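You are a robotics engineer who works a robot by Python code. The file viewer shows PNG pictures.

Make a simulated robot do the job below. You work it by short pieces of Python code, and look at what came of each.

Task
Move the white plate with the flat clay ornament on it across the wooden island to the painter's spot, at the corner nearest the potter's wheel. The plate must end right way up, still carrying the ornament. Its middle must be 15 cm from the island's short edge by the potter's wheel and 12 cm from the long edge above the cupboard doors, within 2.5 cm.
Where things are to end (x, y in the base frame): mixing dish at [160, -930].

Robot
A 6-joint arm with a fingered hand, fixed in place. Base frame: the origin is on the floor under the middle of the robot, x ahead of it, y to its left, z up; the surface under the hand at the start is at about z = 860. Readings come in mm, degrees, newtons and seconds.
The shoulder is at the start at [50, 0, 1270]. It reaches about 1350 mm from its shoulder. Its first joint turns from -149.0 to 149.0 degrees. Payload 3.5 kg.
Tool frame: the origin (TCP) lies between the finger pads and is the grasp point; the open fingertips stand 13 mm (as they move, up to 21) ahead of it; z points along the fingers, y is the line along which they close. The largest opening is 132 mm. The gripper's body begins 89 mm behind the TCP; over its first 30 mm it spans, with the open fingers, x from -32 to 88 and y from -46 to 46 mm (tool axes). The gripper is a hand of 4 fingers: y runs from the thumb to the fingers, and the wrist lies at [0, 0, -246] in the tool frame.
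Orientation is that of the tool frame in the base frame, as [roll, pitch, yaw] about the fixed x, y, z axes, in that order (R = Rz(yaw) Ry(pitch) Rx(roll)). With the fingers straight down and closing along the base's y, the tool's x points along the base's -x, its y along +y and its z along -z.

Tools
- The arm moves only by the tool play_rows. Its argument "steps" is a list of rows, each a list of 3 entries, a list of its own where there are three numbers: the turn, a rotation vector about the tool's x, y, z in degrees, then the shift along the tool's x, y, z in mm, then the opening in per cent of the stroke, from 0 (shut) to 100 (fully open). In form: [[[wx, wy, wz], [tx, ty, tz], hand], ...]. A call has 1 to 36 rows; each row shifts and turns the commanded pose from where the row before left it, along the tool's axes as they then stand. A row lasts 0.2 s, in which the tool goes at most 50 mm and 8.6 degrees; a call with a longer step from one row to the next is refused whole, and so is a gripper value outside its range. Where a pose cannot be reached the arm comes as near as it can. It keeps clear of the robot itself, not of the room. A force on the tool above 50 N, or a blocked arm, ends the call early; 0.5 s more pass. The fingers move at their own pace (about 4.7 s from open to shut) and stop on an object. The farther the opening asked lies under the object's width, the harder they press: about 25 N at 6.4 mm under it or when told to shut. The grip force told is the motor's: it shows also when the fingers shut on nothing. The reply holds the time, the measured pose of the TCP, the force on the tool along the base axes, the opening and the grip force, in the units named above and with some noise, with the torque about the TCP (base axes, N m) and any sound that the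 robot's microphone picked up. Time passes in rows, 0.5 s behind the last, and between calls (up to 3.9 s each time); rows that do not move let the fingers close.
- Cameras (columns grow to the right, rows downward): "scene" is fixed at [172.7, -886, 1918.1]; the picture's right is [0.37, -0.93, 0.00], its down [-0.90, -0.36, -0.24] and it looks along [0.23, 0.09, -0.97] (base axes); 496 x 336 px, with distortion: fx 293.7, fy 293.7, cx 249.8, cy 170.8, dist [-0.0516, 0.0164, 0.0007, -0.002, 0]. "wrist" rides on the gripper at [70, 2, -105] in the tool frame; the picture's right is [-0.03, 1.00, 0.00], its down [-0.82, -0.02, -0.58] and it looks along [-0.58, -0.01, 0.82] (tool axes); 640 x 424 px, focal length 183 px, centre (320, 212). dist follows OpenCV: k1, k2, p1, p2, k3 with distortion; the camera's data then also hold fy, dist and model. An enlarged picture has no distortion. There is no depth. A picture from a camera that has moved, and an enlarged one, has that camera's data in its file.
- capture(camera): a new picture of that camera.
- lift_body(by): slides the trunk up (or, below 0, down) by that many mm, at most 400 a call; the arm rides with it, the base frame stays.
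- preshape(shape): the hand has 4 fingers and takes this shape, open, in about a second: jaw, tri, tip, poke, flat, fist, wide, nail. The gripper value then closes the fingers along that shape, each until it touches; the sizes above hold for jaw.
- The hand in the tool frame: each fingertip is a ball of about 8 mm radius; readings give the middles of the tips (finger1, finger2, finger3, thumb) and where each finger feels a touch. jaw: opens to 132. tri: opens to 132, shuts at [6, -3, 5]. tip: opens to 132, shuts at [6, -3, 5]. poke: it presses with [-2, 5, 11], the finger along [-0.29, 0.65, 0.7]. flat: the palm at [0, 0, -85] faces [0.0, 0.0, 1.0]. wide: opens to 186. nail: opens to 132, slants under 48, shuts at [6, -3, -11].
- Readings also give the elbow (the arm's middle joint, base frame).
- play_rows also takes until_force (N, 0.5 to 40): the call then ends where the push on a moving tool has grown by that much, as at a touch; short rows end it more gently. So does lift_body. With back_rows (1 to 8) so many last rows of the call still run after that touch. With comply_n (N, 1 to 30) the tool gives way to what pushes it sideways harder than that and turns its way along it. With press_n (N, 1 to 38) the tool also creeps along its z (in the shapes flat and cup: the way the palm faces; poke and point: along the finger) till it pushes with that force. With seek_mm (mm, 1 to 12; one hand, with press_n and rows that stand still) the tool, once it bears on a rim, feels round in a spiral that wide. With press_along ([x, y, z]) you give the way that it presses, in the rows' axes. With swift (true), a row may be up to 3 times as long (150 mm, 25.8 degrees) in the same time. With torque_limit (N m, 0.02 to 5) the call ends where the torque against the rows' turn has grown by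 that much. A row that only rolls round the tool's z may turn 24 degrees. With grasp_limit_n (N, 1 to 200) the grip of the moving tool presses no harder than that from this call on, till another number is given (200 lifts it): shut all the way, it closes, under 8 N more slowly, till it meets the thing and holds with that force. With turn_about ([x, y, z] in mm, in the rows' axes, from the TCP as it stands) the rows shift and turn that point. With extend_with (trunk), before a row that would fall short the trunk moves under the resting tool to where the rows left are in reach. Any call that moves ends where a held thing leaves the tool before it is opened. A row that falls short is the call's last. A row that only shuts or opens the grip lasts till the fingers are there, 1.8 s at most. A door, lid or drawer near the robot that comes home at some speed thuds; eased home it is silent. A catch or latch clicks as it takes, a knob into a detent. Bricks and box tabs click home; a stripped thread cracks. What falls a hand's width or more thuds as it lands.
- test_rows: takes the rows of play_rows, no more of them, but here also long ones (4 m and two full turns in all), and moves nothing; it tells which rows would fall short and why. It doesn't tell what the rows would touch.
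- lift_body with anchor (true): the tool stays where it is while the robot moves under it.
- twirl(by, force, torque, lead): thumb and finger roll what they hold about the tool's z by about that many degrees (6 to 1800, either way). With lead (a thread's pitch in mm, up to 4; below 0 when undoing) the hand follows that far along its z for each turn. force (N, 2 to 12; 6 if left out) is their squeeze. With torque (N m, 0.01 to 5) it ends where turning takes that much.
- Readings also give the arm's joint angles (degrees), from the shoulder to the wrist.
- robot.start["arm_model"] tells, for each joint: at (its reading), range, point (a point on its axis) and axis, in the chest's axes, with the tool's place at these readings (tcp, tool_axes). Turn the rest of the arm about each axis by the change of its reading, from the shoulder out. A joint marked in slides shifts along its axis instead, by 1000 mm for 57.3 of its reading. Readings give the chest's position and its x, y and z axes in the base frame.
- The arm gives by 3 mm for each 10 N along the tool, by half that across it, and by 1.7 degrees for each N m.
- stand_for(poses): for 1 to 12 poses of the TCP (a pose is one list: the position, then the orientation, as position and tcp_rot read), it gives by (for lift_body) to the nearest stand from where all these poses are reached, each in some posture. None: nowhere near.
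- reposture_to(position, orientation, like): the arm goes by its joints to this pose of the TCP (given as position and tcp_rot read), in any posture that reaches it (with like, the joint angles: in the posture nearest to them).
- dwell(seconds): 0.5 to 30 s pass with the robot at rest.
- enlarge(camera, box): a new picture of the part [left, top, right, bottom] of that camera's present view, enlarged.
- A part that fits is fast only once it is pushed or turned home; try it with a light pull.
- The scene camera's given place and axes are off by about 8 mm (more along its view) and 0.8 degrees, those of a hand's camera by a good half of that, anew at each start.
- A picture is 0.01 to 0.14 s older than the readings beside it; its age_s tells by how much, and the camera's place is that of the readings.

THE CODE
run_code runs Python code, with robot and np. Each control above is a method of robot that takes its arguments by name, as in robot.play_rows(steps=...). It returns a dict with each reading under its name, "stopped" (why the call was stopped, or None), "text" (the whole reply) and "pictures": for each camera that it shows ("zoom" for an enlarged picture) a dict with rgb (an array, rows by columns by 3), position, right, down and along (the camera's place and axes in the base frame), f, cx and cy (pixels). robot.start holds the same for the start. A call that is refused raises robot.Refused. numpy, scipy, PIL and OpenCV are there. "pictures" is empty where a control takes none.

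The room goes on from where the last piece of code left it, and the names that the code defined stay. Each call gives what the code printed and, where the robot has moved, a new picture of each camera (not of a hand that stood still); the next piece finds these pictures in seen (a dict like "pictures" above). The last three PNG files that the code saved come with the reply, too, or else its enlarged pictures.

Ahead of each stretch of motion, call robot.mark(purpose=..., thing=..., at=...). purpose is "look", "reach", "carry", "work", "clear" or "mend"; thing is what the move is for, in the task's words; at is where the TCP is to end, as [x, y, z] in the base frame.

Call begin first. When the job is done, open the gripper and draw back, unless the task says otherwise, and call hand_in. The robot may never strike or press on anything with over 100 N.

Request:
begin()

```text
The code runs in /workdir/runs/start0.
time_s: 0.0
position: [711.2, -382.7, 1024.1]
tcp_rot: [180.0, 0.0, -179.9]
contact_force: [-0.1, -0.3, -0.4]
moment: [0.03, -0.03, -0.02]
gripper_width: 131.8
grasp_force: 0.1
shape: jaw
fingertips: [[17.3, 73.4, 4.8], [-18.0, 74.2, 4.6], [-18.1, -74.4, 5.5], [17.3, -73.9, 4.5]]
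joint angles: [30.0, 0.0, 7.5, 8.8, 0.0, -90.0, -120.0]
elbow: [624.4, -331.0, 1270.9]
trunk travel left (down, up): [-935.0, 35.0]
chest position: [-0.4, -0.4, 1270.7]
chest axes: [[1.0, 0.0, 0.0], [0.0, 1.0, 0.0], [0.0, 0.0, 1.0]]
at 0 s; pictures: scene, wrist
```

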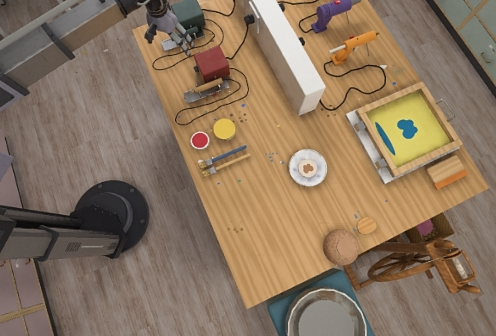

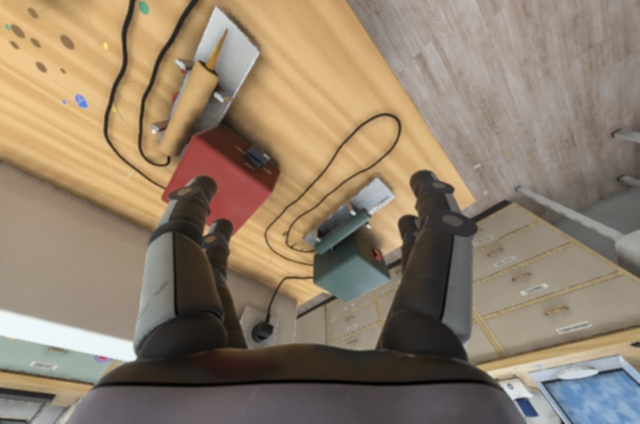

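```python
import numpy as np, cv2
from PIL import Image
print(robot.start.keys())
print(robot.start['arm_model'])
for k,v in robot.start['pictures'].items():
    print(k,{a:(b if a!='rgb' else b.shape) for a,b in v.items()})
r=robot.enlarge(camera='scene',box=[268,138,348,198])
z1=r['pictures']['zoom']; print({a:(b if a!='rgb' else b.shape) for a,b in z1.items()})
Image.fromarray(z1['rgb']).save('z1.png')
r=robot.enlarge(camera='scene',box=[180,130,420,336])
z2=r['pictures']['zoom']; print({a:(b if a!='rgb' else b.shape) for a,b in z2.items()})
Image.fromarray(z2['rgb']).save('z2.png')
r=robot.enlarge(camera='scene',box=[0,0,496,336])
z3=r['pictures']['zoom']; print({a:(b if a!='rgb' else b.shape) for a,b in z3.items()})
Image.fromarray(z3['rgb']).save('z3.png')
```

```text
dict_keys(['stopped', 'text', 'time_s', 'position', 'tcp_rot', 'contact_force', 'moment', 'gripper_width', 'grasp_force', 'shape', 'fingertips', 'joint angles', 'elbow', 'trunk travel left (down, up)', 'chest position', 'chest axes', 'pictures', 'arm_model'])
{'at': [30.03, 0.0, 7.48, 8.79, 0.0, -90.0, -120.03], 'range': [[-147.0, 147.0], [0.0, 0.0], [0.0, 18.0], [0.0, 18.0], [-164.0, 164.0], [-115.0, 115.0], [-172.0, 172.0]], 'point': [[50.0, 0.0, -110.0], [50.0, 0.0, 0.0], [474.7, -245.5, 0.0], [624.8, -332.2, 0.0], [624.8, -332.2, 0.0], [711.4, -382.3, 0.0], [711.4, -382.3, -65.0]], 'axis': [[0.0, 0.0, -1.0], [0.0, 0.0, 0.0], [0.8658, -0.5004, 0.0], [0.8658, -0.5004, 0.0], [0.8658, -0.5004, 0.0], [-0.5004, -0.8658, 0.0], [0.0, 0.0, -1.0]], 'slides': [False, False, True, True, False, False, False], 'tcp': [711.4, -382.3, -246.3], 'tool_axes': [[-1.0, 0.0, 0.0], [0.0, 1.0, 0.0], [0.0, 0.0, -1.0]]}
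scene {'position': array([ 172.7, -886. , 1918.1]), 'right': array([ 0.3668, -0.9303,  0.    ]), 'down': array([-0.9022, -0.3558, -0.2437]), 'along': array([ 0.2267,  0.0894, -0.9699]), 'f': 293.7, 'cx': 249.8, 'cy': 170.8, 'fy': 293.7, 'dist': array([-0.0516,  0.0164,  0.0007, -0.002 ,  0.    ]), 'model': 'radial', 'age_s': 0.09, 'rgb': (336, 496, 3)}
wrist {'position': array([ 643. , -380.1, 1128.3]), 'right': array([0.026 , 0.9997, 0.0021]), 'down': array([ 0.8159, -0.0225,  0.5778]), 'along': array([ 0.5776, -0.0134, -0.8162]), 'f': 182.8, 'cx': 320.0, 'cy': 212.0, 'age_s': 0.027, 'rgb': (424, 640, 3)}
{'position': array([ 172.7, -886. , 1918.1]), 'right': array([ 0.3668, -0.9303,  0.    ]), 'down': array([-0.9022, -0.3558, -0.2437]), 'along': array([ 0.2267,  0.0894, -0.9699]), 'f': 1605.0, 'cx': -72.4, 'cy': 180.8, 'age_s': 0.09, 'rgb': (331, 496, 3)}
{'position': array([ 172.7, -886. , 1918.1]), 'right': array([ 0.3668, -0.9303,  0.    ]), 'down': array([-0.9022, -0.3558, -0.2437]), 'along': array([ 0.2267,  0.0894, -0.9699]), 'f': 458.6, 'cx': 165.9, 'cy': 65.0, 'age_s': 0.09, 'rgb': (331, 496, 3)}
{'position': array([ 172.7, -886. , 1918.1]), 'right': array([ 0.3668, -0.9303,  0.    ]), 'down': array([-0.9022, -0.3558, -0.2437]), 'along': array([ 0.2267,  0.0894, -0.9699]), 'f': 277.3, 'cx': 248.1, 'cy': 168.4, 'age_s': 0.09, 'rgb': (331, 496, 3)}
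at 0 s; pictures: z1.png, z2.png, z3.png
```

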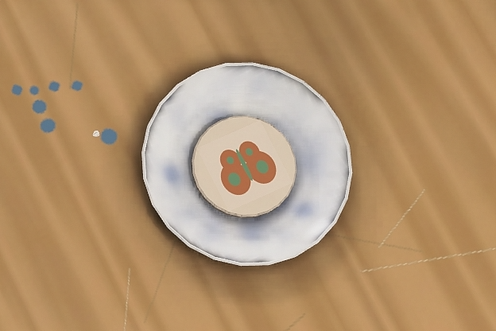

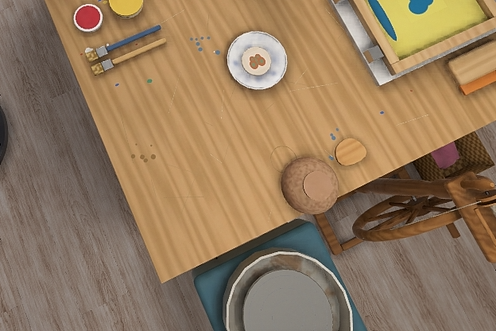

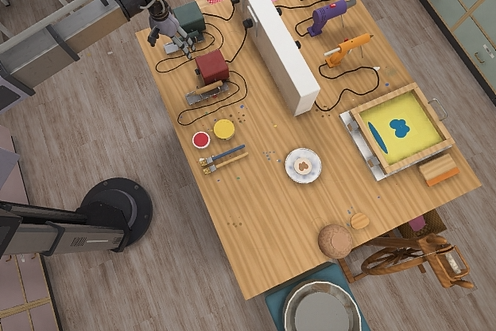

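```python
def ray(p,u,v):
    if 'dist' in p and p.get('dist') is not None:
        K=np.array([[p['f'],0,p['cx']],[0,p.get('fy',p['f']),p['cy']],[0,0,1]])
        q=cv2.undistortPoints(np.array([[[u,v]]],float),K,np.array(p['dist'],float))[0,0]
    else:
        q=[(u-p['cx'])/p['f'],(v-p['cy'])/p['f']]
    return np.array(p['right'])*q[0]+np.array(p['down'])*q[1]+np.array(p['along'])
def bp(p,u,v,z):
    d=ray(p,u,v); o=np.array(p['position'])
    return o+d*(z-o[2])/d[2]
def proj(p,X):
    X=np.array(X,float)-p['position']
    c=np.stack([X@p['right'],X@p['down'],X@p['along']],-1)
    return np.stack([p['f']*c[...,0]/c[...,2]+p['cx'],p['f']*c[...,1]/c[...,2]+p['cy']],-1)
for z in (860,880,890):
    print(z,[bp(z1,*uv,z).round(1) for uv in [(142,165),(352,165),(247,62),(247,266),(247,164),(192,167),(297,167),(244,167)]])
print('corner',bp(z2,161,283,860),bp(z3,246,300,860),bp(z3,482,184,860),bp(z3,135,33,860), bp(z2,45,0,860),bp(z2,496,122,860))
def zoom(box,name,cam='scene',s=2):
    r=robot.enlarge(camera=cam,box=box); z=r['pictures']['zoom']
    im=Image.fromarray(z['rgb']); im=im.resize((im.width*s,im.height*s),Image.LANCZOS); im.save(name); return z
za=zoom([215,255,315,322],'za.png')
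zb=zoom([279,148,339,188],'zb.png')
zc=zoom([110,0,230,80],'zc.png')
```

```text
860 [array([ 483.9, -920.3,  860. ]), array([  536.4, -1053.4,   860. ]), array([ 580.1, -963.1,  860. ]), array([  443.8, -1009.4,   860. ]), array([ 510.8, -986.6,  860. ]), array([ 495.1, -952.5,  860. ]), array([  521.3, -1019. ,   860. ]), array([ 508.1, -985.4,  860. ])]
880 [array([ 478. , -919.7,  880. ]), array([  529.5, -1050.3,   880. ]), array([ 572.4, -961.7,  880. ]), array([  438.7, -1007.1,   880. ]), array([ 504.4, -984.7,  880. ]), array([ 489. , -951.2,  880. ]), array([  514.7, -1016.5,   880. ]), array([ 501.7, -983.5,  880. ])]
890 [array([ 475.1, -919.3,  890. ]), array([  526.1, -1048.7,   890. ]), array([ 568.5, -961. ,  890. ]), array([  436.1, -1005.9,   890. ]), array([ 501.3, -983.8,  890. ]), array([ 486. , -950.6,  890. ]), array([  511.4, -1015.2,   890. ]), array([ 498.6, -982.6,  890. ])]
corner [ -28.14132858 -954.0159776   860.        ] [ -26.37514811 -956.57778859  860.        ] [  694.79291126 -1655.48756627   860.        ] [816.36240396 -86.97364327 860.        ] [ 464.41429743 -450.38498328  860.        ] [  573.20666396 -1546.60751836   860.        ]
at 0 s; pictures: za.png, zb.png, zc.png
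```

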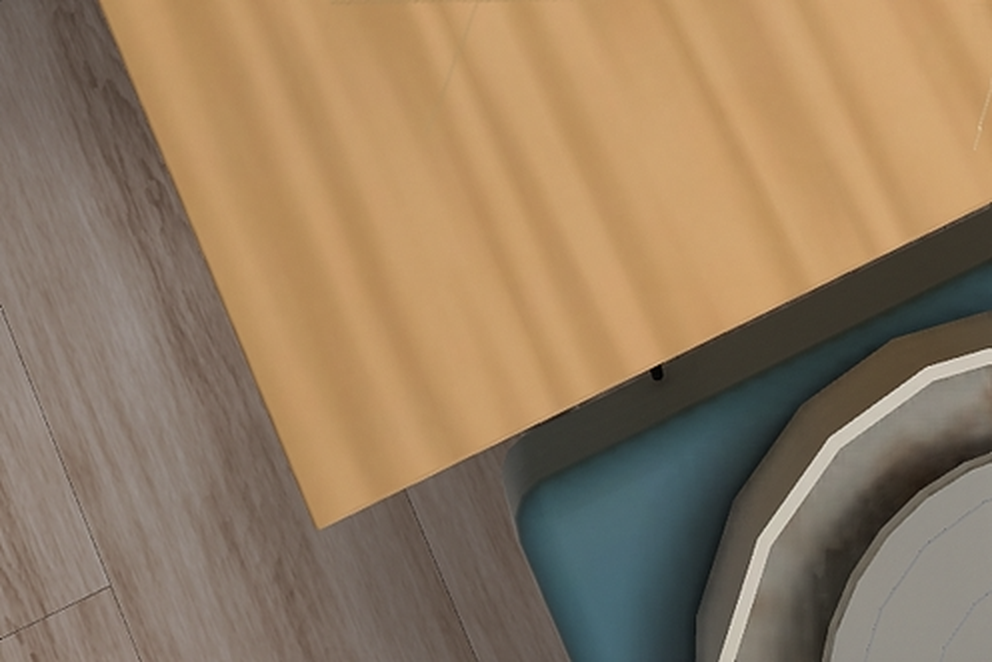

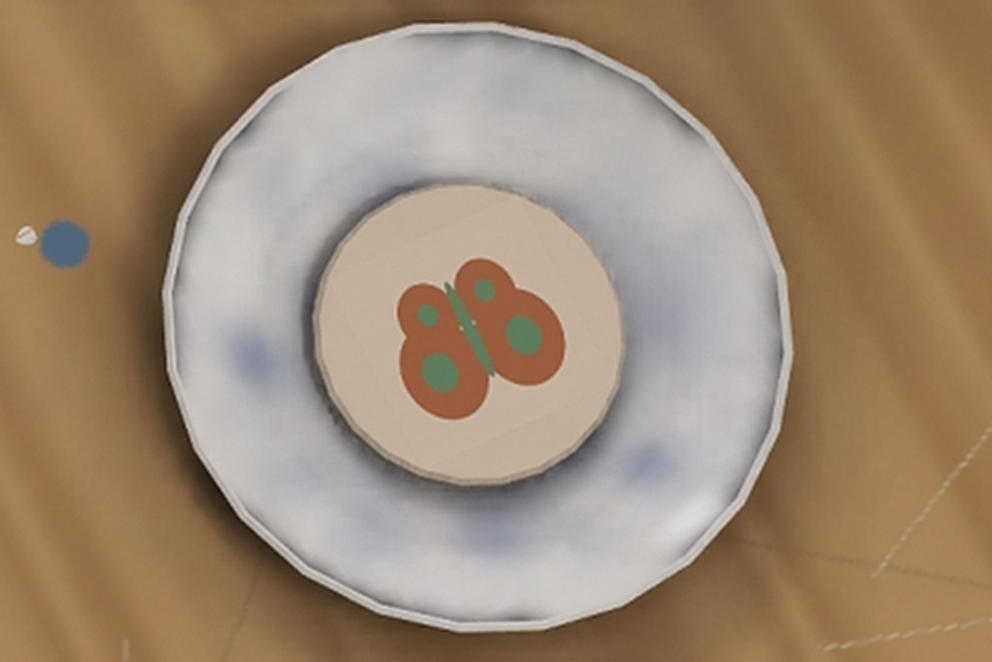

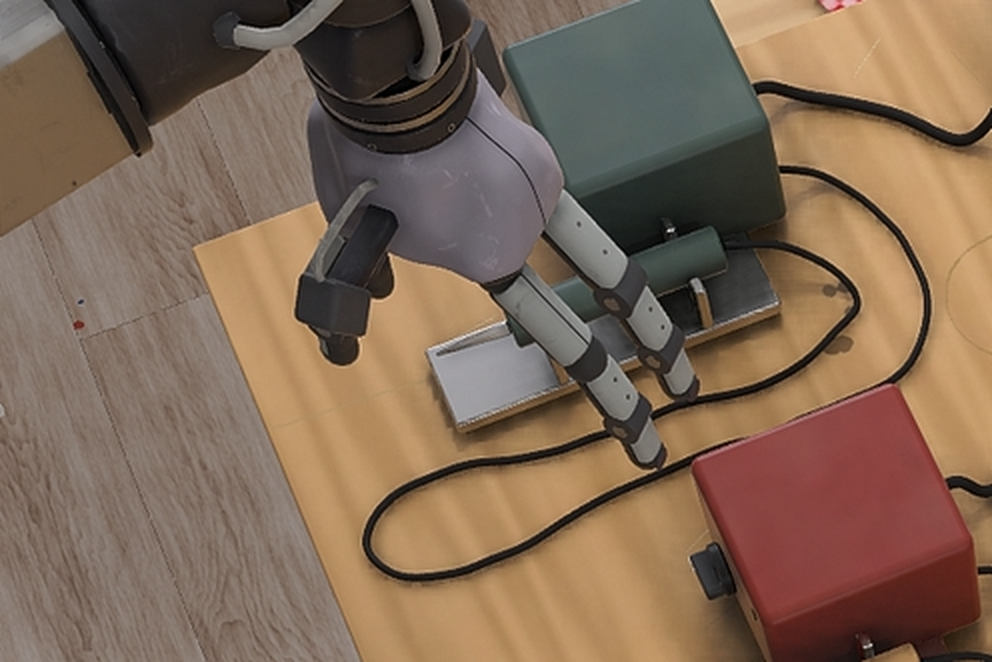

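```python
zd=zoom([220,0,370,130],'zd.png')
we=zoom([100,140,300,380],'we.png','wrist')
wf=zoom([340,140,540,380],'wf.png','wrist')
w0=robot.capture(camera='wrist')['pictures']['wrist']
w0a=robot.enlarge(camera='wrist',box=[0,0,180,120])['pictures']['zoom']
w0b=robot.enlarge(camera='wrist',box=[380,130,560,250])['pictures']['zoom']
from scipy.spatial.transform import Rotation as Rot
def Rof(r): return Rot.from_euler('xyz',r,degrees=True).as_matrix()
s=robot.start
R0=Rof(s['tcp_rot']); P0=np.array(s['position'])
tips=np.array([[18,74,5],[-18,74,5],[-18,-74,5],[18,-74,5]])@R0.T+P0
print(proj(zc,tips)*2); print(proj(we,tips)*2); print(proj(wf,tips)*2)
```

```text
[[367.25085048 367.03024756]
 [402.2817861  303.13885127]
 [701.10952379 406.69460828]
 [668.00306069 472.22683475]]
[[1463.41168053  122.86845899]
 [1407.85995661  280.26366892]
 [ 720.24860711  296.20056226]
 [ 654.88904731  144.39977123]]
[[ 615.41168053  122.86845899]
 [ 559.85995661  280.26366892]
 [-127.75139289  296.20056226]
 [-193.11095269  144.39977123]]
at 0 s; pictures: zd.png, we.png, wf.png
```

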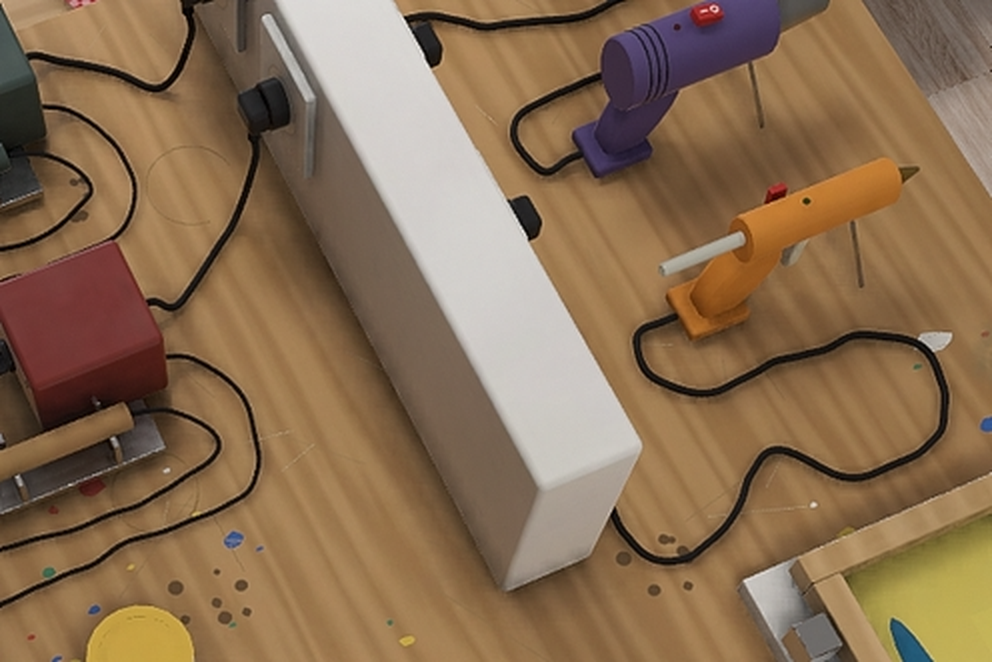

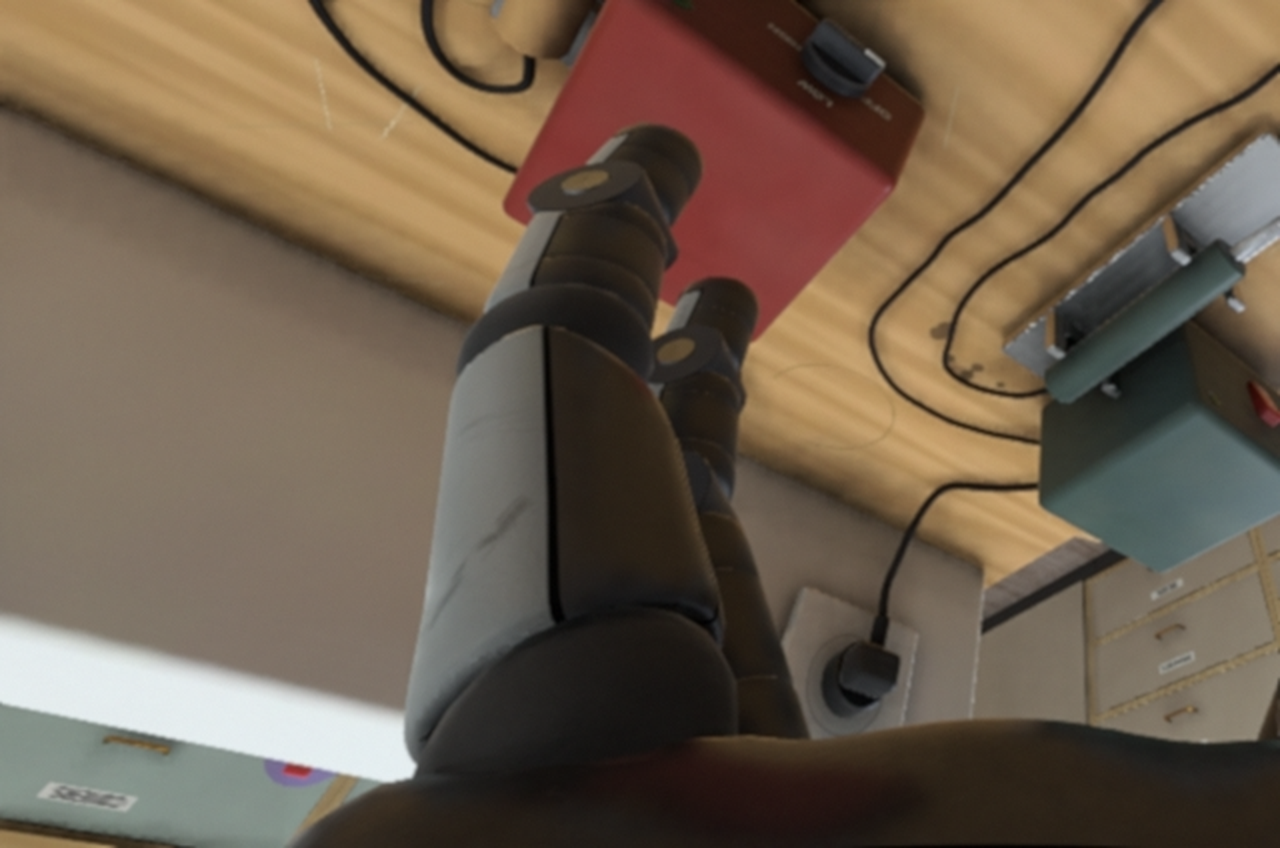

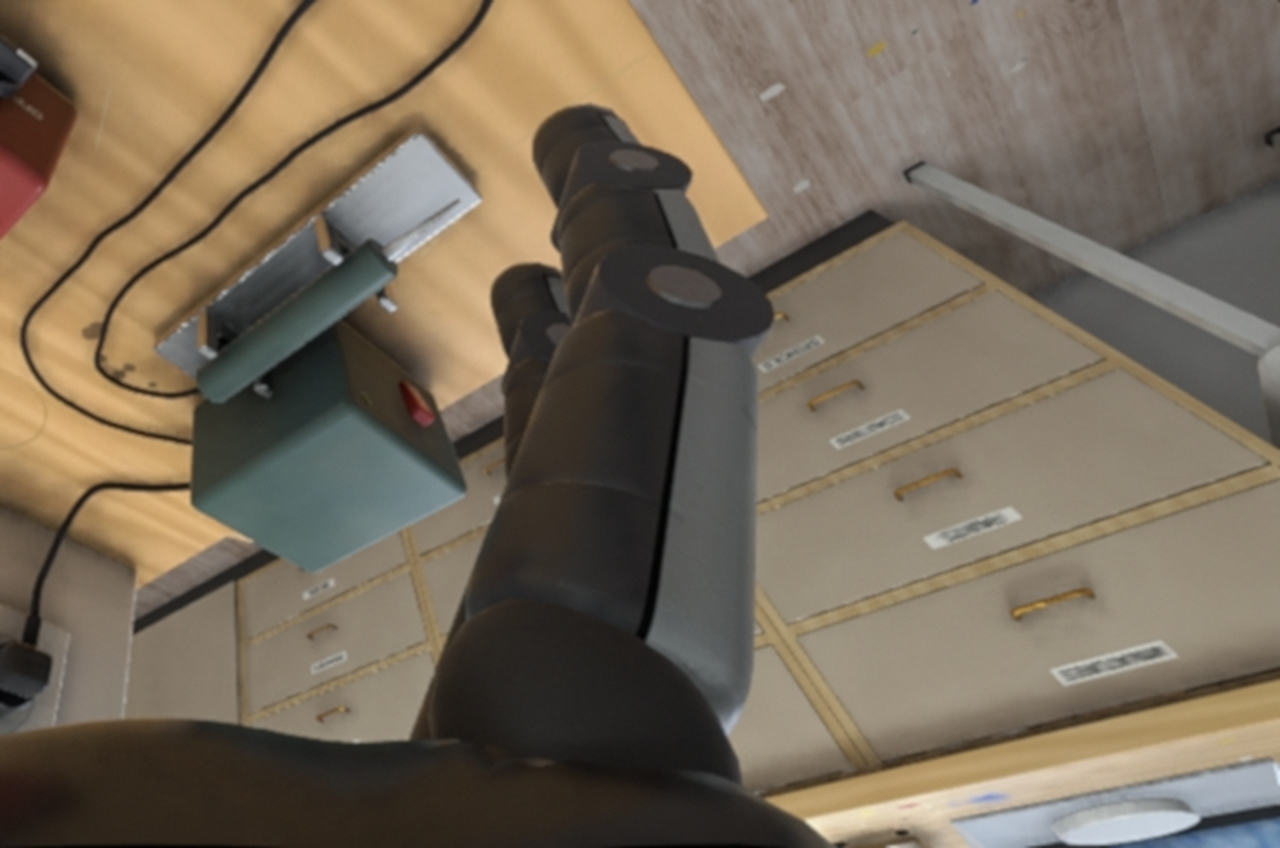

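```python
b=bp(zd,505/2,590/2,860); print('partition base',b, bp(zd,590/2,557/2,860), bp(zd,260/2,160/2,860))
for z in (1000,1040,1060,1080,1100): print(z,bp(zd,541/2,487/2,z))
def tri(obs):
    A=np.zeros((3,3));bb=np.zeros(3)
    for p,u,v in obs:
        d=ray(p,u,v); d/=np.linalg.norm(d); M=np.eye(3)-np.outer(d,d); A+=M; bb+=M@p['position']
    X=np.linalg.solve(A,bb)
    res=[np.linalg.norm(np.cross(X-p['position'],ray(p,u,v)/np.linalg.norm(ray(p,u,v)))) for p,u,v in obs]
    return X.round(1),np.round(res,1)
print('far corner',tri([(zc,193/2,246/2),(wf,767/2,216/2)]), bp(wf,767/2,216/2,860), bp(zc,193/2,246/2,860))
print('red box corner',tri([(zc,693/2,462/2),(we,890/2,186/2)]))
print('stand corner',tri([(zc,427/2,350/2),(wf,479/2,199/2)]))
print('bowl',bp(z2,310,186,900), 'lid', bp(z2,350,151,880))
def rows_to(poses,P,R,hand):
    rows=[]
    for i,(p,r) in enumerate(poses):
        t=R.T@(np.array(p)-P); w=Rot.from_matrix(R.T@r).as_rotvec(degrees=True)
        h=hand[i] if hasattr(hand,'__len__') else hand
        rows.append([[float(x) for x in w],[float(x) for x in t],float(h)]); P=np.array(p,float);R=r
    return rows
def Rdown(yaw): return Rof([180,0,yaw])
def bez(ctrl,n):
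    ctrl=np.array(ctrl,float); from math import comb
    k=len(ctrl)-1; t=np.linspace(0,1,400)
    C=sum(comb(k,i)*(t**i*(1-t)**(k-i))[:,None]*ctrl[i] for i in range(k+1))
    L=np.r_[0,np.cumsum(np.linalg.norm(np.diff(C,axis=0),axis=1))]
    u=np.arange(1,n+1)/n; sfrac=(1-np.cos(np.pi*u))/2
    return [np.array([np.interp(f*L[-1],L,C[:,j]) for j in range(3)]) for f in sfrac],sfrac
Pc=np.array([711.4,-382.3,1024.0]); Rc=Rdown(180)
pts,sf=bez([Pc,[560,-580,1040],[470,-880,1040],[503,-984,965]],24)
rows=rows_to([(p,Rdown(180-20*f)) for p,f in zip(pts,sf)],Pc,Rc,100)
print(max(np.linalg.norm(r[1]) for r in rows)); print(np.array(pts).round())
print(robot.test_rows(steps=rows)['text'])
print(robot.stand_for(poses=[[504,-985,875,180,0,160],[160,-930,875,180,0,160],[503,-984,965,180,0,160]])['text'])
```

```text
partition base [ 696.40958993 -883.3209711   860.        ] [ 748.19898431 -937.01080332  860.        ] [ 997.48667719 -555.36975412  860.        ]
1000 [ 710.23386257 -881.41782914 1000.        ]
1040 [ 686.81445891 -881.61746625 1040.        ]
1060 [ 675.10475707 -881.71728481 1060.        ]
1080 [ 663.39505524 -881.81710336 1080.        ]
1100 [ 651.68535341 -881.91692192 1100.        ]
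far corner (array([894.7,   6.1, 738.1]), array([1.5, 1.5])) [ 817.25964548 -114.29018206  860.        ] [818.530565   -86.33137627 860.        ]
red box corner (array([ 738.8, -435.3,  955.7]), array([0.5, 0.5]))
stand corner (array([ 710.7, -329.1, 1017.4]), array([1., 1.]))
bowl [  274.99495239 -1178.1726499    900.        ] lid [  381.99706362 -1244.55225319   880.        ]
43.16973368688991
[[ 710. -385. 1024.]
 [ 705. -391. 1025.]
 [ 696. -402. 1026.]
 [ 685. -418. 1027.]
 [ 672. -438. 1028.]
 [ 657. -462. 1029.]
 [ 640. -490. 1030.]
 [ 623. -521. 1032.]
 [ 605. -556. 1032.]
 [ 587. -593. 1033.]
 [ 570. -632. 1032.]
 [ 554. -672. 1031.]
 [ 540. -713. 1029.]
 [ 527. -753. 1026.]
 [ 516. -792. 1022.]
 [ 508. -830. 1017.]
 [ 502. -865. 1010.]
 [ 498. -896. 1003.]
 [ 496. -923.  994.]
 [ 497. -946.  986.]
 [ 498. -963.  978.]
 [ 501. -975.  971.]
 [ 502. -982.  967.]
 [ 503. -984.  965.]]
would fall short: row 4, 7, 15, 16, 17, 18, 19, 20, 21, 22, 23 (row 4: the arm can't take that pose from this posture; short by 10.0 mm and 0.0 degrees; no clear posture reaches the last pose from here; with extend_with the robot looks for a place from which the rows are in reach)
fingertips at the last pose, as now bent (base frame): [[511.0, -908.0, 960.0], [545.0, -921.0, 960.0], [494.0, -1060.0, 960.0], [461.0, -1047.0, 960.0]]
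by: None
at 0 s; pictures: scene, wrist
```

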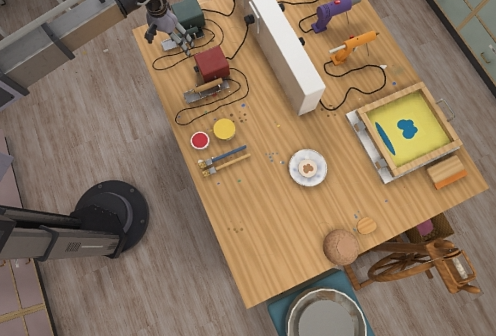

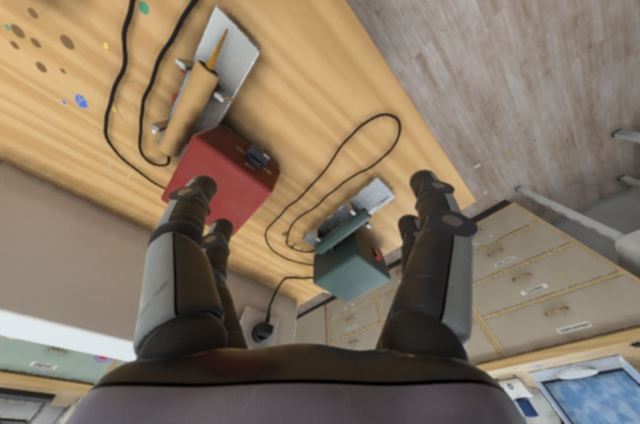

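```python
def test(poses,P=None,R=None):
    P=Pc if P is None else P; R=Rc if R is None else R
    t=robot.test_rows(steps=rows_to(poses,P,R,100))['text']; return t.split('\n')[0]
for p in ([504,-985,1024],[160,-930,1024],[490,-950,1024],[470,-900,1024],[711,-382,1014],[711,-382,1000],[711,-382,980],[711,-382,950],[711,-382,900],[711,-382,1040]):
    print(p,test([(p,Rdown(180))]))
for p in ([504,-985,875],[160,-930,875],[503,-984,965],[503,-984,1024],[490,-950,875],[470,-900,875],[711,-382,875]):
    print(p,robot.stand_for(poses=[p+[180,0,160]])['text'])
```

```text
[504, -985, 1024] every row is in reach
[160, -930, 1024] would fall short: row 1 (row 1: joint 6 at its end (1 is at the shoulder); short by 25.0 mm and 0.0 degrees; no clear posture reaches the last pose from here; with extend_with the robot looks for a place from which the rows are in reach)
[490, -950, 1024] every row is in reach
[470, -900, 1024] every row is in reach
[711, -382, 1014] would fall short: row 1 (row 1: the arm can't take that pose from this posture; short by 10.0 mm and 0.0 degrees; no clear posture reaches the last pose from here; with extend_with the robot looks for a place from which the rows are in reach)
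[711, -382, 1000] would fall short: row 1 (row 1: the arm can't take that pose from this posture; short by 24.0 mm and 0.0 degrees; no clear posture reaches the last pose from here; with extend_with the robot looks for a place from which the rows are in reach)
[711, -382, 980] would fall short: row 1 (row 1: the arm can't take that pose from this posture; short by 43.0 mm and 0.0 degrees; no clear posture reaches the last pose from here; with extend_with the robot looks for a place from which the rows are in reach)
[711, -382, 950] would fall short: row 1 (row 1: the arm can't take that pose from this posture; short by 74.0 mm and 0.0 degrees; no clear posture reaches the last pose from here; with extend_with the robot looks for a place from which the rows are in reach)
[711, -382, 900] would fall short: row 1 (row 1: the arm can't take that pose from this posture; short by 123.0 mm and 0.0 degrees; no clear posture reaches the last pose from here; with extend_with the robot looks for a place from which the rows are in reach)
[711, -382, 1040] would fall short: row 1 (row 1: the arm can't take that pose from this posture; short by 16.0 mm and 0.0 degrees; no clear posture reaches the last pose from here; with extend_with the robot looks for a place from which the rows are in reach)
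[504, -985, 875] by: None
[160, -930, 875] by: None
[503, -984, 965] by: None
[503, -984, 1024] by: None
[490, -950, 875] by: None
[470, -900, 875] by: None
[711, -382, 875] by: None
at 0 s; pictures: scene, wrist
```

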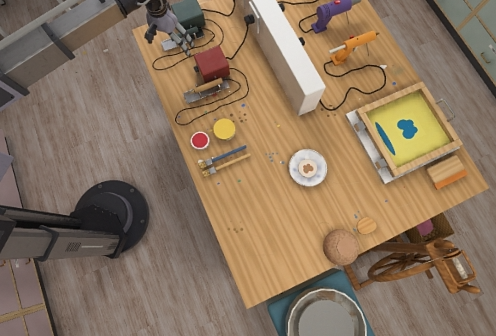

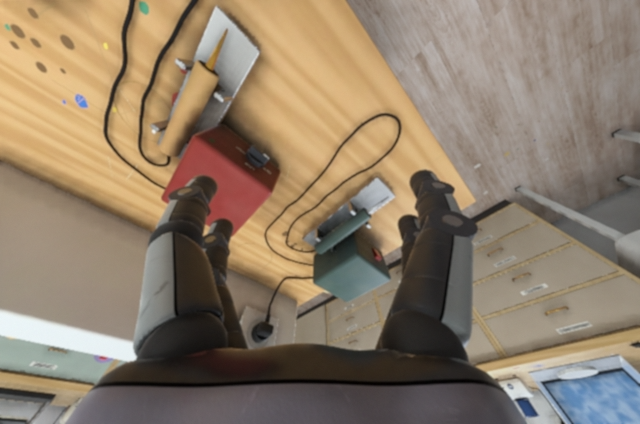

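```python
pts,sf=bez([Pc,[560,-660,1024],[503,-985,1024]],24)
poses=[(p,Rdown(180-20*f)) for p,f in zip(pts,sf)]
rows=rows_to(poses,Pc,Rc,100)
t=robot.test_rows(steps=rows)['text']; print(t)
print(test([([160,-930,1024],Rdown(160))]))
if t.startswith('every row'):
    robot.mark(purpose='reach',thing='white plate with the clay ornament',at=[503,-985,878])
    r=robot.preshape(shape='wide'); print(r['text'])
    r=robot.play_rows(steps=rows); print(r['text'])
    Pc,Rc=poses[-1]
```

```text
would fall short: row 16 (row 16: the arm can't take that pose from this posture; short by 10.0 mm and 0.0 degrees; another posture of the arm reaches the last pose; with extend_with the robot looks for a place from which the rows are in reach)
fingertips at the last pose, as now bent (base frame): [[511.0, -909.0, 1019.0], [545.0, -922.0, 1019.0], [494.0, -1061.0, 1019.0], [461.0, -1049.0, 1019.0]]
would fall short: row 1 (row 1: the arm can't take that pose from this posture; short by 25.0 mm and 1.0 degrees; another posture of the arm reaches the last pose; with extend_with the robot looks for a place from which the rows are in reach)
at 0 s; pictures: scene, wrist
```

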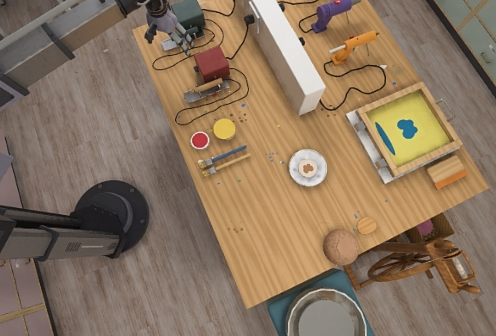

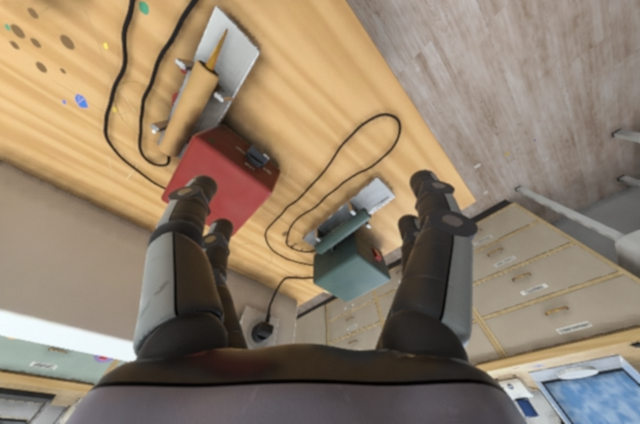

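```python
for ctrl in ([560,-660,1024],[580,-670,1024],[607,-683,1024]):
  for dy in (20,35):
    for n in (24,30,36):
        pts,sf=bez([Pc,ctrl,[503,-985,1024]],n)
        poses=[(p,Rdown(180-dy*f)) for p,f in zip(pts,sf)]
        print(ctrl,dy,n,test(poses)[:130])
for yaw in (160,145,130):
    print(yaw,test([([503,-985,1024],Rdown(yaw)),([160,-930,1024],Rdown(yaw))]))
```

```text
[560, -660, 1024] 20 24 would fall short: row 16 (row 16: the arm can't take that pose from this posture; short by 10.0 mm and 0.0 degrees; another postur
[560, -660, 1024] 20 30 every row is in reach
[560, -660, 1024] 20 36 every row is in reach
[560, -660, 1024] 35 24 would fall short: row 16 (row 16: the arm can't take that pose from this posture; short by 10.0 mm and 1.0 degrees; another postur
[560, -660, 1024] 35 30 every row is in reach
[560, -660, 1024] 35 36 every row is in reach
[580, -670, 1024] 20 24 would fall short: row 16 (row 16: the arm can't take that pose from this posture; short by 13.0 mm and 0.0 degrees; another postur
[580, -670, 1024] 20 30 every row is in reach
[580, -670, 1024] 20 36 every row is in reach
[580, -670, 1024] 35 24 every row is in reach
[580, -670, 1024] 35 30 every row is in reach
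[580, -670, 1024] 35 36 every row is in reach
[607, -683, 1024] 20 24 every row is in reach
[607, -683, 1024] 20 30 every row is in reach
[607, -683, 1024] 20 36 every row is in reach
[607, -683, 1024] 35 24 every row is in reach
[607, -683, 1024] 35 30 every row is in reach
[607, -683, 1024] 35 36 every row is in reach
160 would fall short: row 2 (row 2: the arm can't take that pose from this posture; short by 223.0 mm and 0.0 degrees; another posture of the arm reaches the last pose; with extend_with the robot looks for a place from which the rows are in reach)
145 would fall short: row 2 (row 2: the arm can't take that pose from this posture; short by 223.0 mm and 0.0 degrees; another posture of the arm reaches the last pose; with extend_with the robot looks for a place from which the rows are in reach)
130 would fall short: row 2 (row 2: the arm can't take that pose from this posture; short by 223.0 mm and 0.0 degrees; another posture of the arm reaches the last pose; with extend_with the robot looks for a place from which the rows are in reach)
at 0 s; pictures: scene, wrist
```

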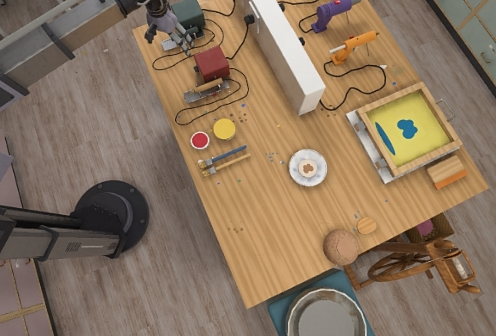

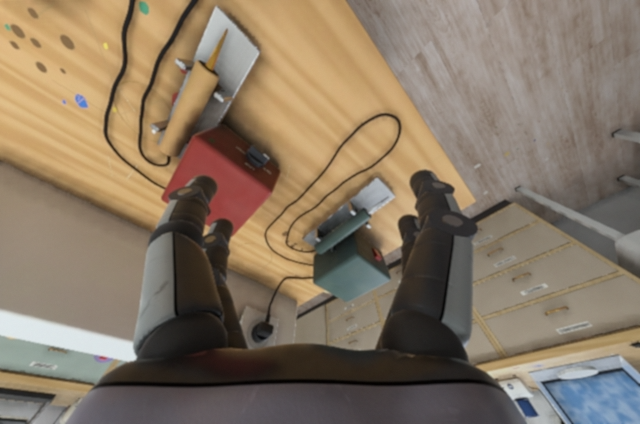

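```python
pts2,_=bez([[503,-985,1024],[160,-930,1024]],30)
tc=test([([503,-985,1024],Rdown(160))]*3+[(p,Rdown(160)) for p in pts2]); print('carry',tc)
pts,sf=bez([Pc,[570,-665,1024],[503,-985,1024]],30)
poses=[(p,Rdown(180-20*f)) for p,f in zip(pts,sf)]
rows=rows_to(poses,Pc,Rc,100)
t=robot.test_rows(steps=rows)['text']; print(t)
if t.startswith('every row') and tc.startswith('every row'):
    robot.mark(purpose='reach',thing='white plate with the clay ornament',at=[503,-985,878])
    r=robot.preshape(shape='wide'); print(r['text'])
    r=robot.play_rows(steps=rows); print(r['text'])
    Pc,Rc=poses[-1]
```

```text
carry every row is in reach
every row is in reach
fingertips at the last pose, as now bent (base frame): [[511.0, -909.0, 1019.0], [545.0, -922.0, 1019.0], [495.0, -1061.0, 1019.0], [461.0, -1049.0, 1019.0]]
time_s: 0.9
position: [711.2, -382.7, 1024.1]
tcp_rot: [180.0, 0.0, -179.9]
contact_force: [0.1, -0.2, -0.3]
moment: [0.02, -0.01, 0.01]
gripper_width: 185.5
grasp_force: 0.1
shape: wide
fingertips: [[18.2, 102.0, -12.0], [-17.3, 102.7, -12.1], [-17.9, -101.5, -12.4], [17.7, -100.6, -14.3]]
joint angles: [30.0, 0.0, 7.5, 8.8, 0.0, -90.0, -120.0]
elbow: [624.4, -331.0, 1270.9]
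trunk travel left (down, up): [-935.0, 35.0]
chest position: [-0.4, -0.4, 1270.7]
chest axes: [[1.0, 0.0, 0.0], [0.0, 1.0, 0.0], [0.0, 0.0, 1.0]]
time_s: 7.3
position: [503.6, -984.1, 1023.8]
tcp_rot: [-179.7, 0.1, 160.1]
contact_force: [0.1, -0.1, -0.7]
moment: [0.01, 0.01, 0.0]
gripper_width: 185.5
grasp_force: 0.1
shape: wide
fingertips: [[18.2, 102.0, -12.0], [-17.3, 102.7, -12.1], [-17.9, -101.5, -12.4], [17.7, -100.6, -14.3]]
joint angles: [65.3, 0.0, 16.7, 17.8, 0.0, -89.8, -135.4]
elbow: [460.8, -893.5, 1270.7]
joints allow a turn about the tool's z of: [300.0, -30.0]
trunk travel left (down, up): [-935.0, 35.0]
chest position: [-0.4, -0.3, 1270.7]
chest axes: [[1.0, 0.0, 0.0], [0.0, 1.0, -0.0001], [0.0, 0.0001, 1.0]]
at 7 s; pictures: scene, wrist
```

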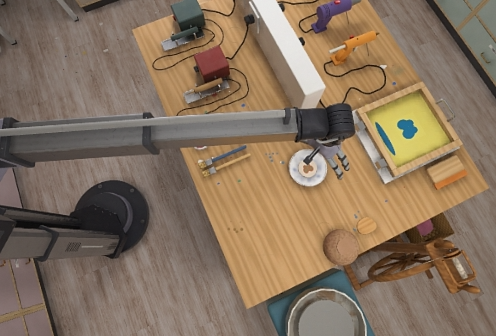

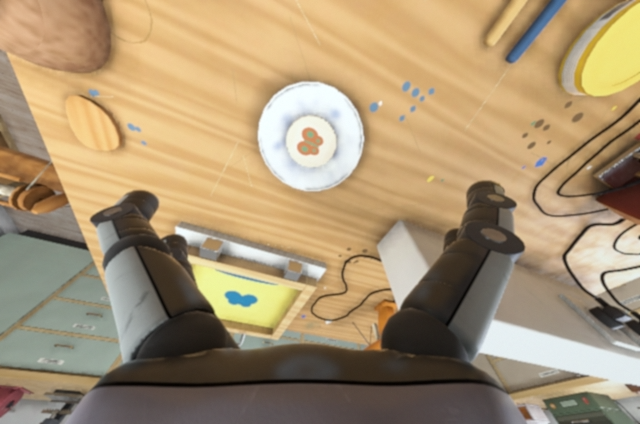

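```python
w1=seen['wrist']; r1=r
w1a=zoom([220,75,400,195],'w1a.png','wrist')
w1b=zoom([350,60,570,205],'w1b.png','wrist')
s1=zoom([270,125,360,190],'s1.png')
w1c=robot.enlarge(camera='wrist',box=[0,30,260,230])['pictures']['zoom']
print({a:(b if a!='rgb' else b.shape) for a,b in w1a.items()})
```

```text
{'position': array([ 438.2, -959. , 1129. ]), 'right': array([ 0.3642,  0.9313, -0.0035]), 'down': array([ 0.7592, -0.2948,  0.5802]), 'along': array([ 0.5393, -0.214 , -0.8145]), 'f': 645.7, 'cx': 355.3, 'cy': 484.1, 'age_s': 0.027, 'rgb': (424, 640, 3)}
at 7 s; pictures: w1a.png, w1b.png, s1.png
```

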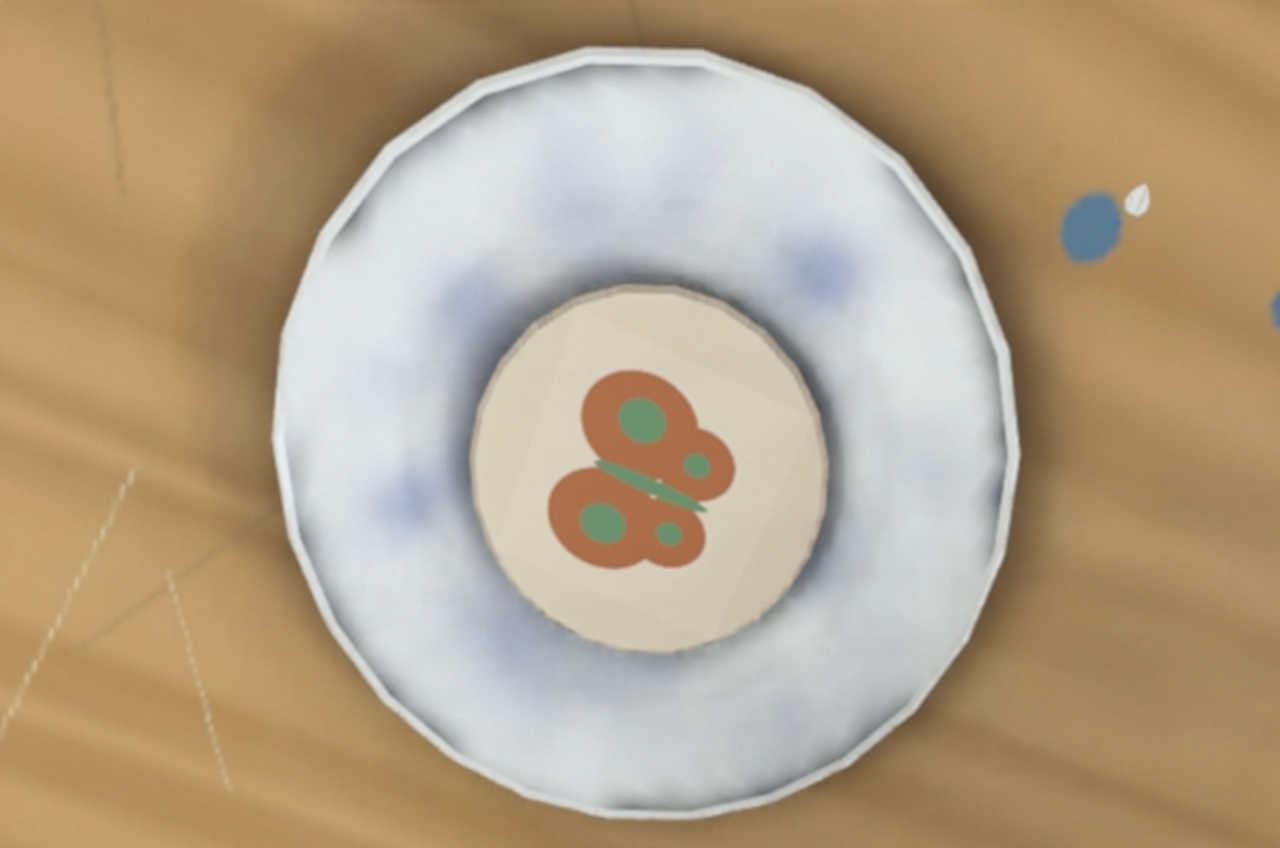

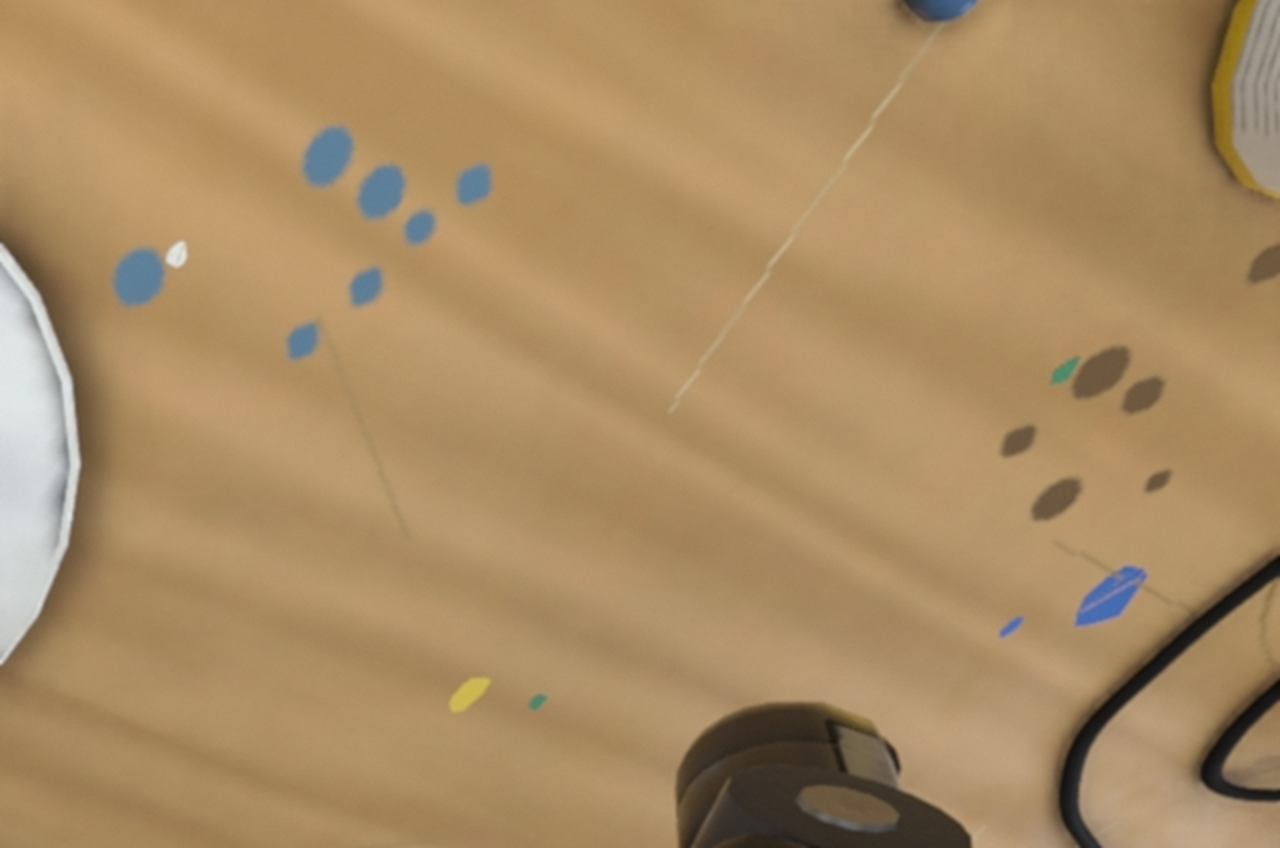

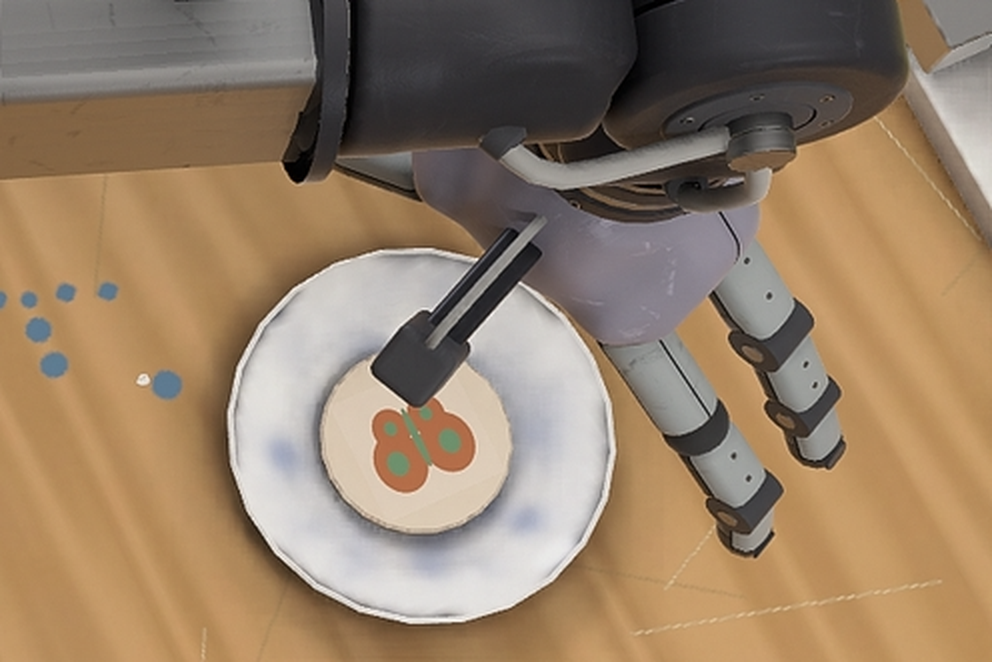

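```python
from scipy import ndimage as ndi
from scipy.optimize import least_squares
def rim_contour(p):
    im=p['rgb'].astype(float); m=(im[...,2]>0.80*im[...,0])&(im[...,2]>120)
    l,n=ndi.label(m); k=np.argmax(np.bincount(l.ravel())[1:])+1
    m=ndi.binary_fill_holes(ndi.binary_closing(l==k,iterations=2))
    c=max(cv2.findContours(m.astype(np.uint8),cv2.RETR_EXTERNAL,cv2.CHAIN_APPROX_NONE)[0],key=len)[:,0,:]
    return c.astype(float)
def circ(p,c,z):
    X=np.array([bp(p,u,v,z)[:2] for u,v in c])
    f=least_squares(lambda a:np.linalg.norm(X-a[:2],axis=1)-a[2],[*X.mean(0),70],loss='soft_l1')
    return f.x.round(2),np.std(f.fun).round(2)
cw=rim_contour(w1a); cs=rim_contour(zb)
for z in (860,870,880,890,900): print(z,circ(w1a,cw,z),circ(zb,cs,z))
# table spots
sp=[((w1b,139/2,277/2),(z1,109,136)),((w1b,328/2,156/2),(z1,48,126)),((w1b,474/2,184/2),(z1,17,90)),((w1b,302/2,340/2),(z1,77,86)),((w1b,1111/2,596/2),(zd,233/2,539/2)),((w1b,469/2,694/2),(zd,407/2,640/2))]
for a,b in sp: print(bp(*a,860).round(1),bp(*b,860).round(1))
Image.fromarray(w0a['rgb']).resize((1280,848),Image.LANCZOS).save('w0a.png')
```

```text
860 (array([ 502.01, -998.96,   74.35]), np.float64(0.22)) (array([ 511.85, -985.84,   71.28]), np.float64(0.26))
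870 (array([ 499.64, -997.48,   71.59]), np.float64(0.21)) (array([ 508.64, -984.9 ,   70.61]), np.float64(0.26))
880 (array([ 497.27, -995.99,   68.82]), np.float64(0.2)) (array([ 505.44, -983.95,   69.94]), np.float64(0.25))
890 (array([ 494.89, -994.51,   66.06]), np.float64(0.2)) (array([ 502.23, -983.01,   69.26]), np.float64(0.25))
900 (array([ 492.52, -993.02,   63.3 ]), np.float64(0.19)) (array([ 499.03, -982.07,   68.59]), np.float64(0.25))
[ 487.7 -905.2  860. ] [ 495.  -892.4  860. ]
[ 480.2 -864.   860. ] [ 486.3 -851.1  860. ]
[ 496.4 -835.9  860. ] [ 502.7 -822.1  860. ]
[ 513.6 -873.3  860. ] [ 520.6 -859.6  860. ]
[ 650.7 -685.8  860. ] [ 658.3 -666.3  860. ]
[ 619.8 -841.3  860. ] [ 628.  -825.7  860. ]
at 7 s; pictures: w0a.png
```

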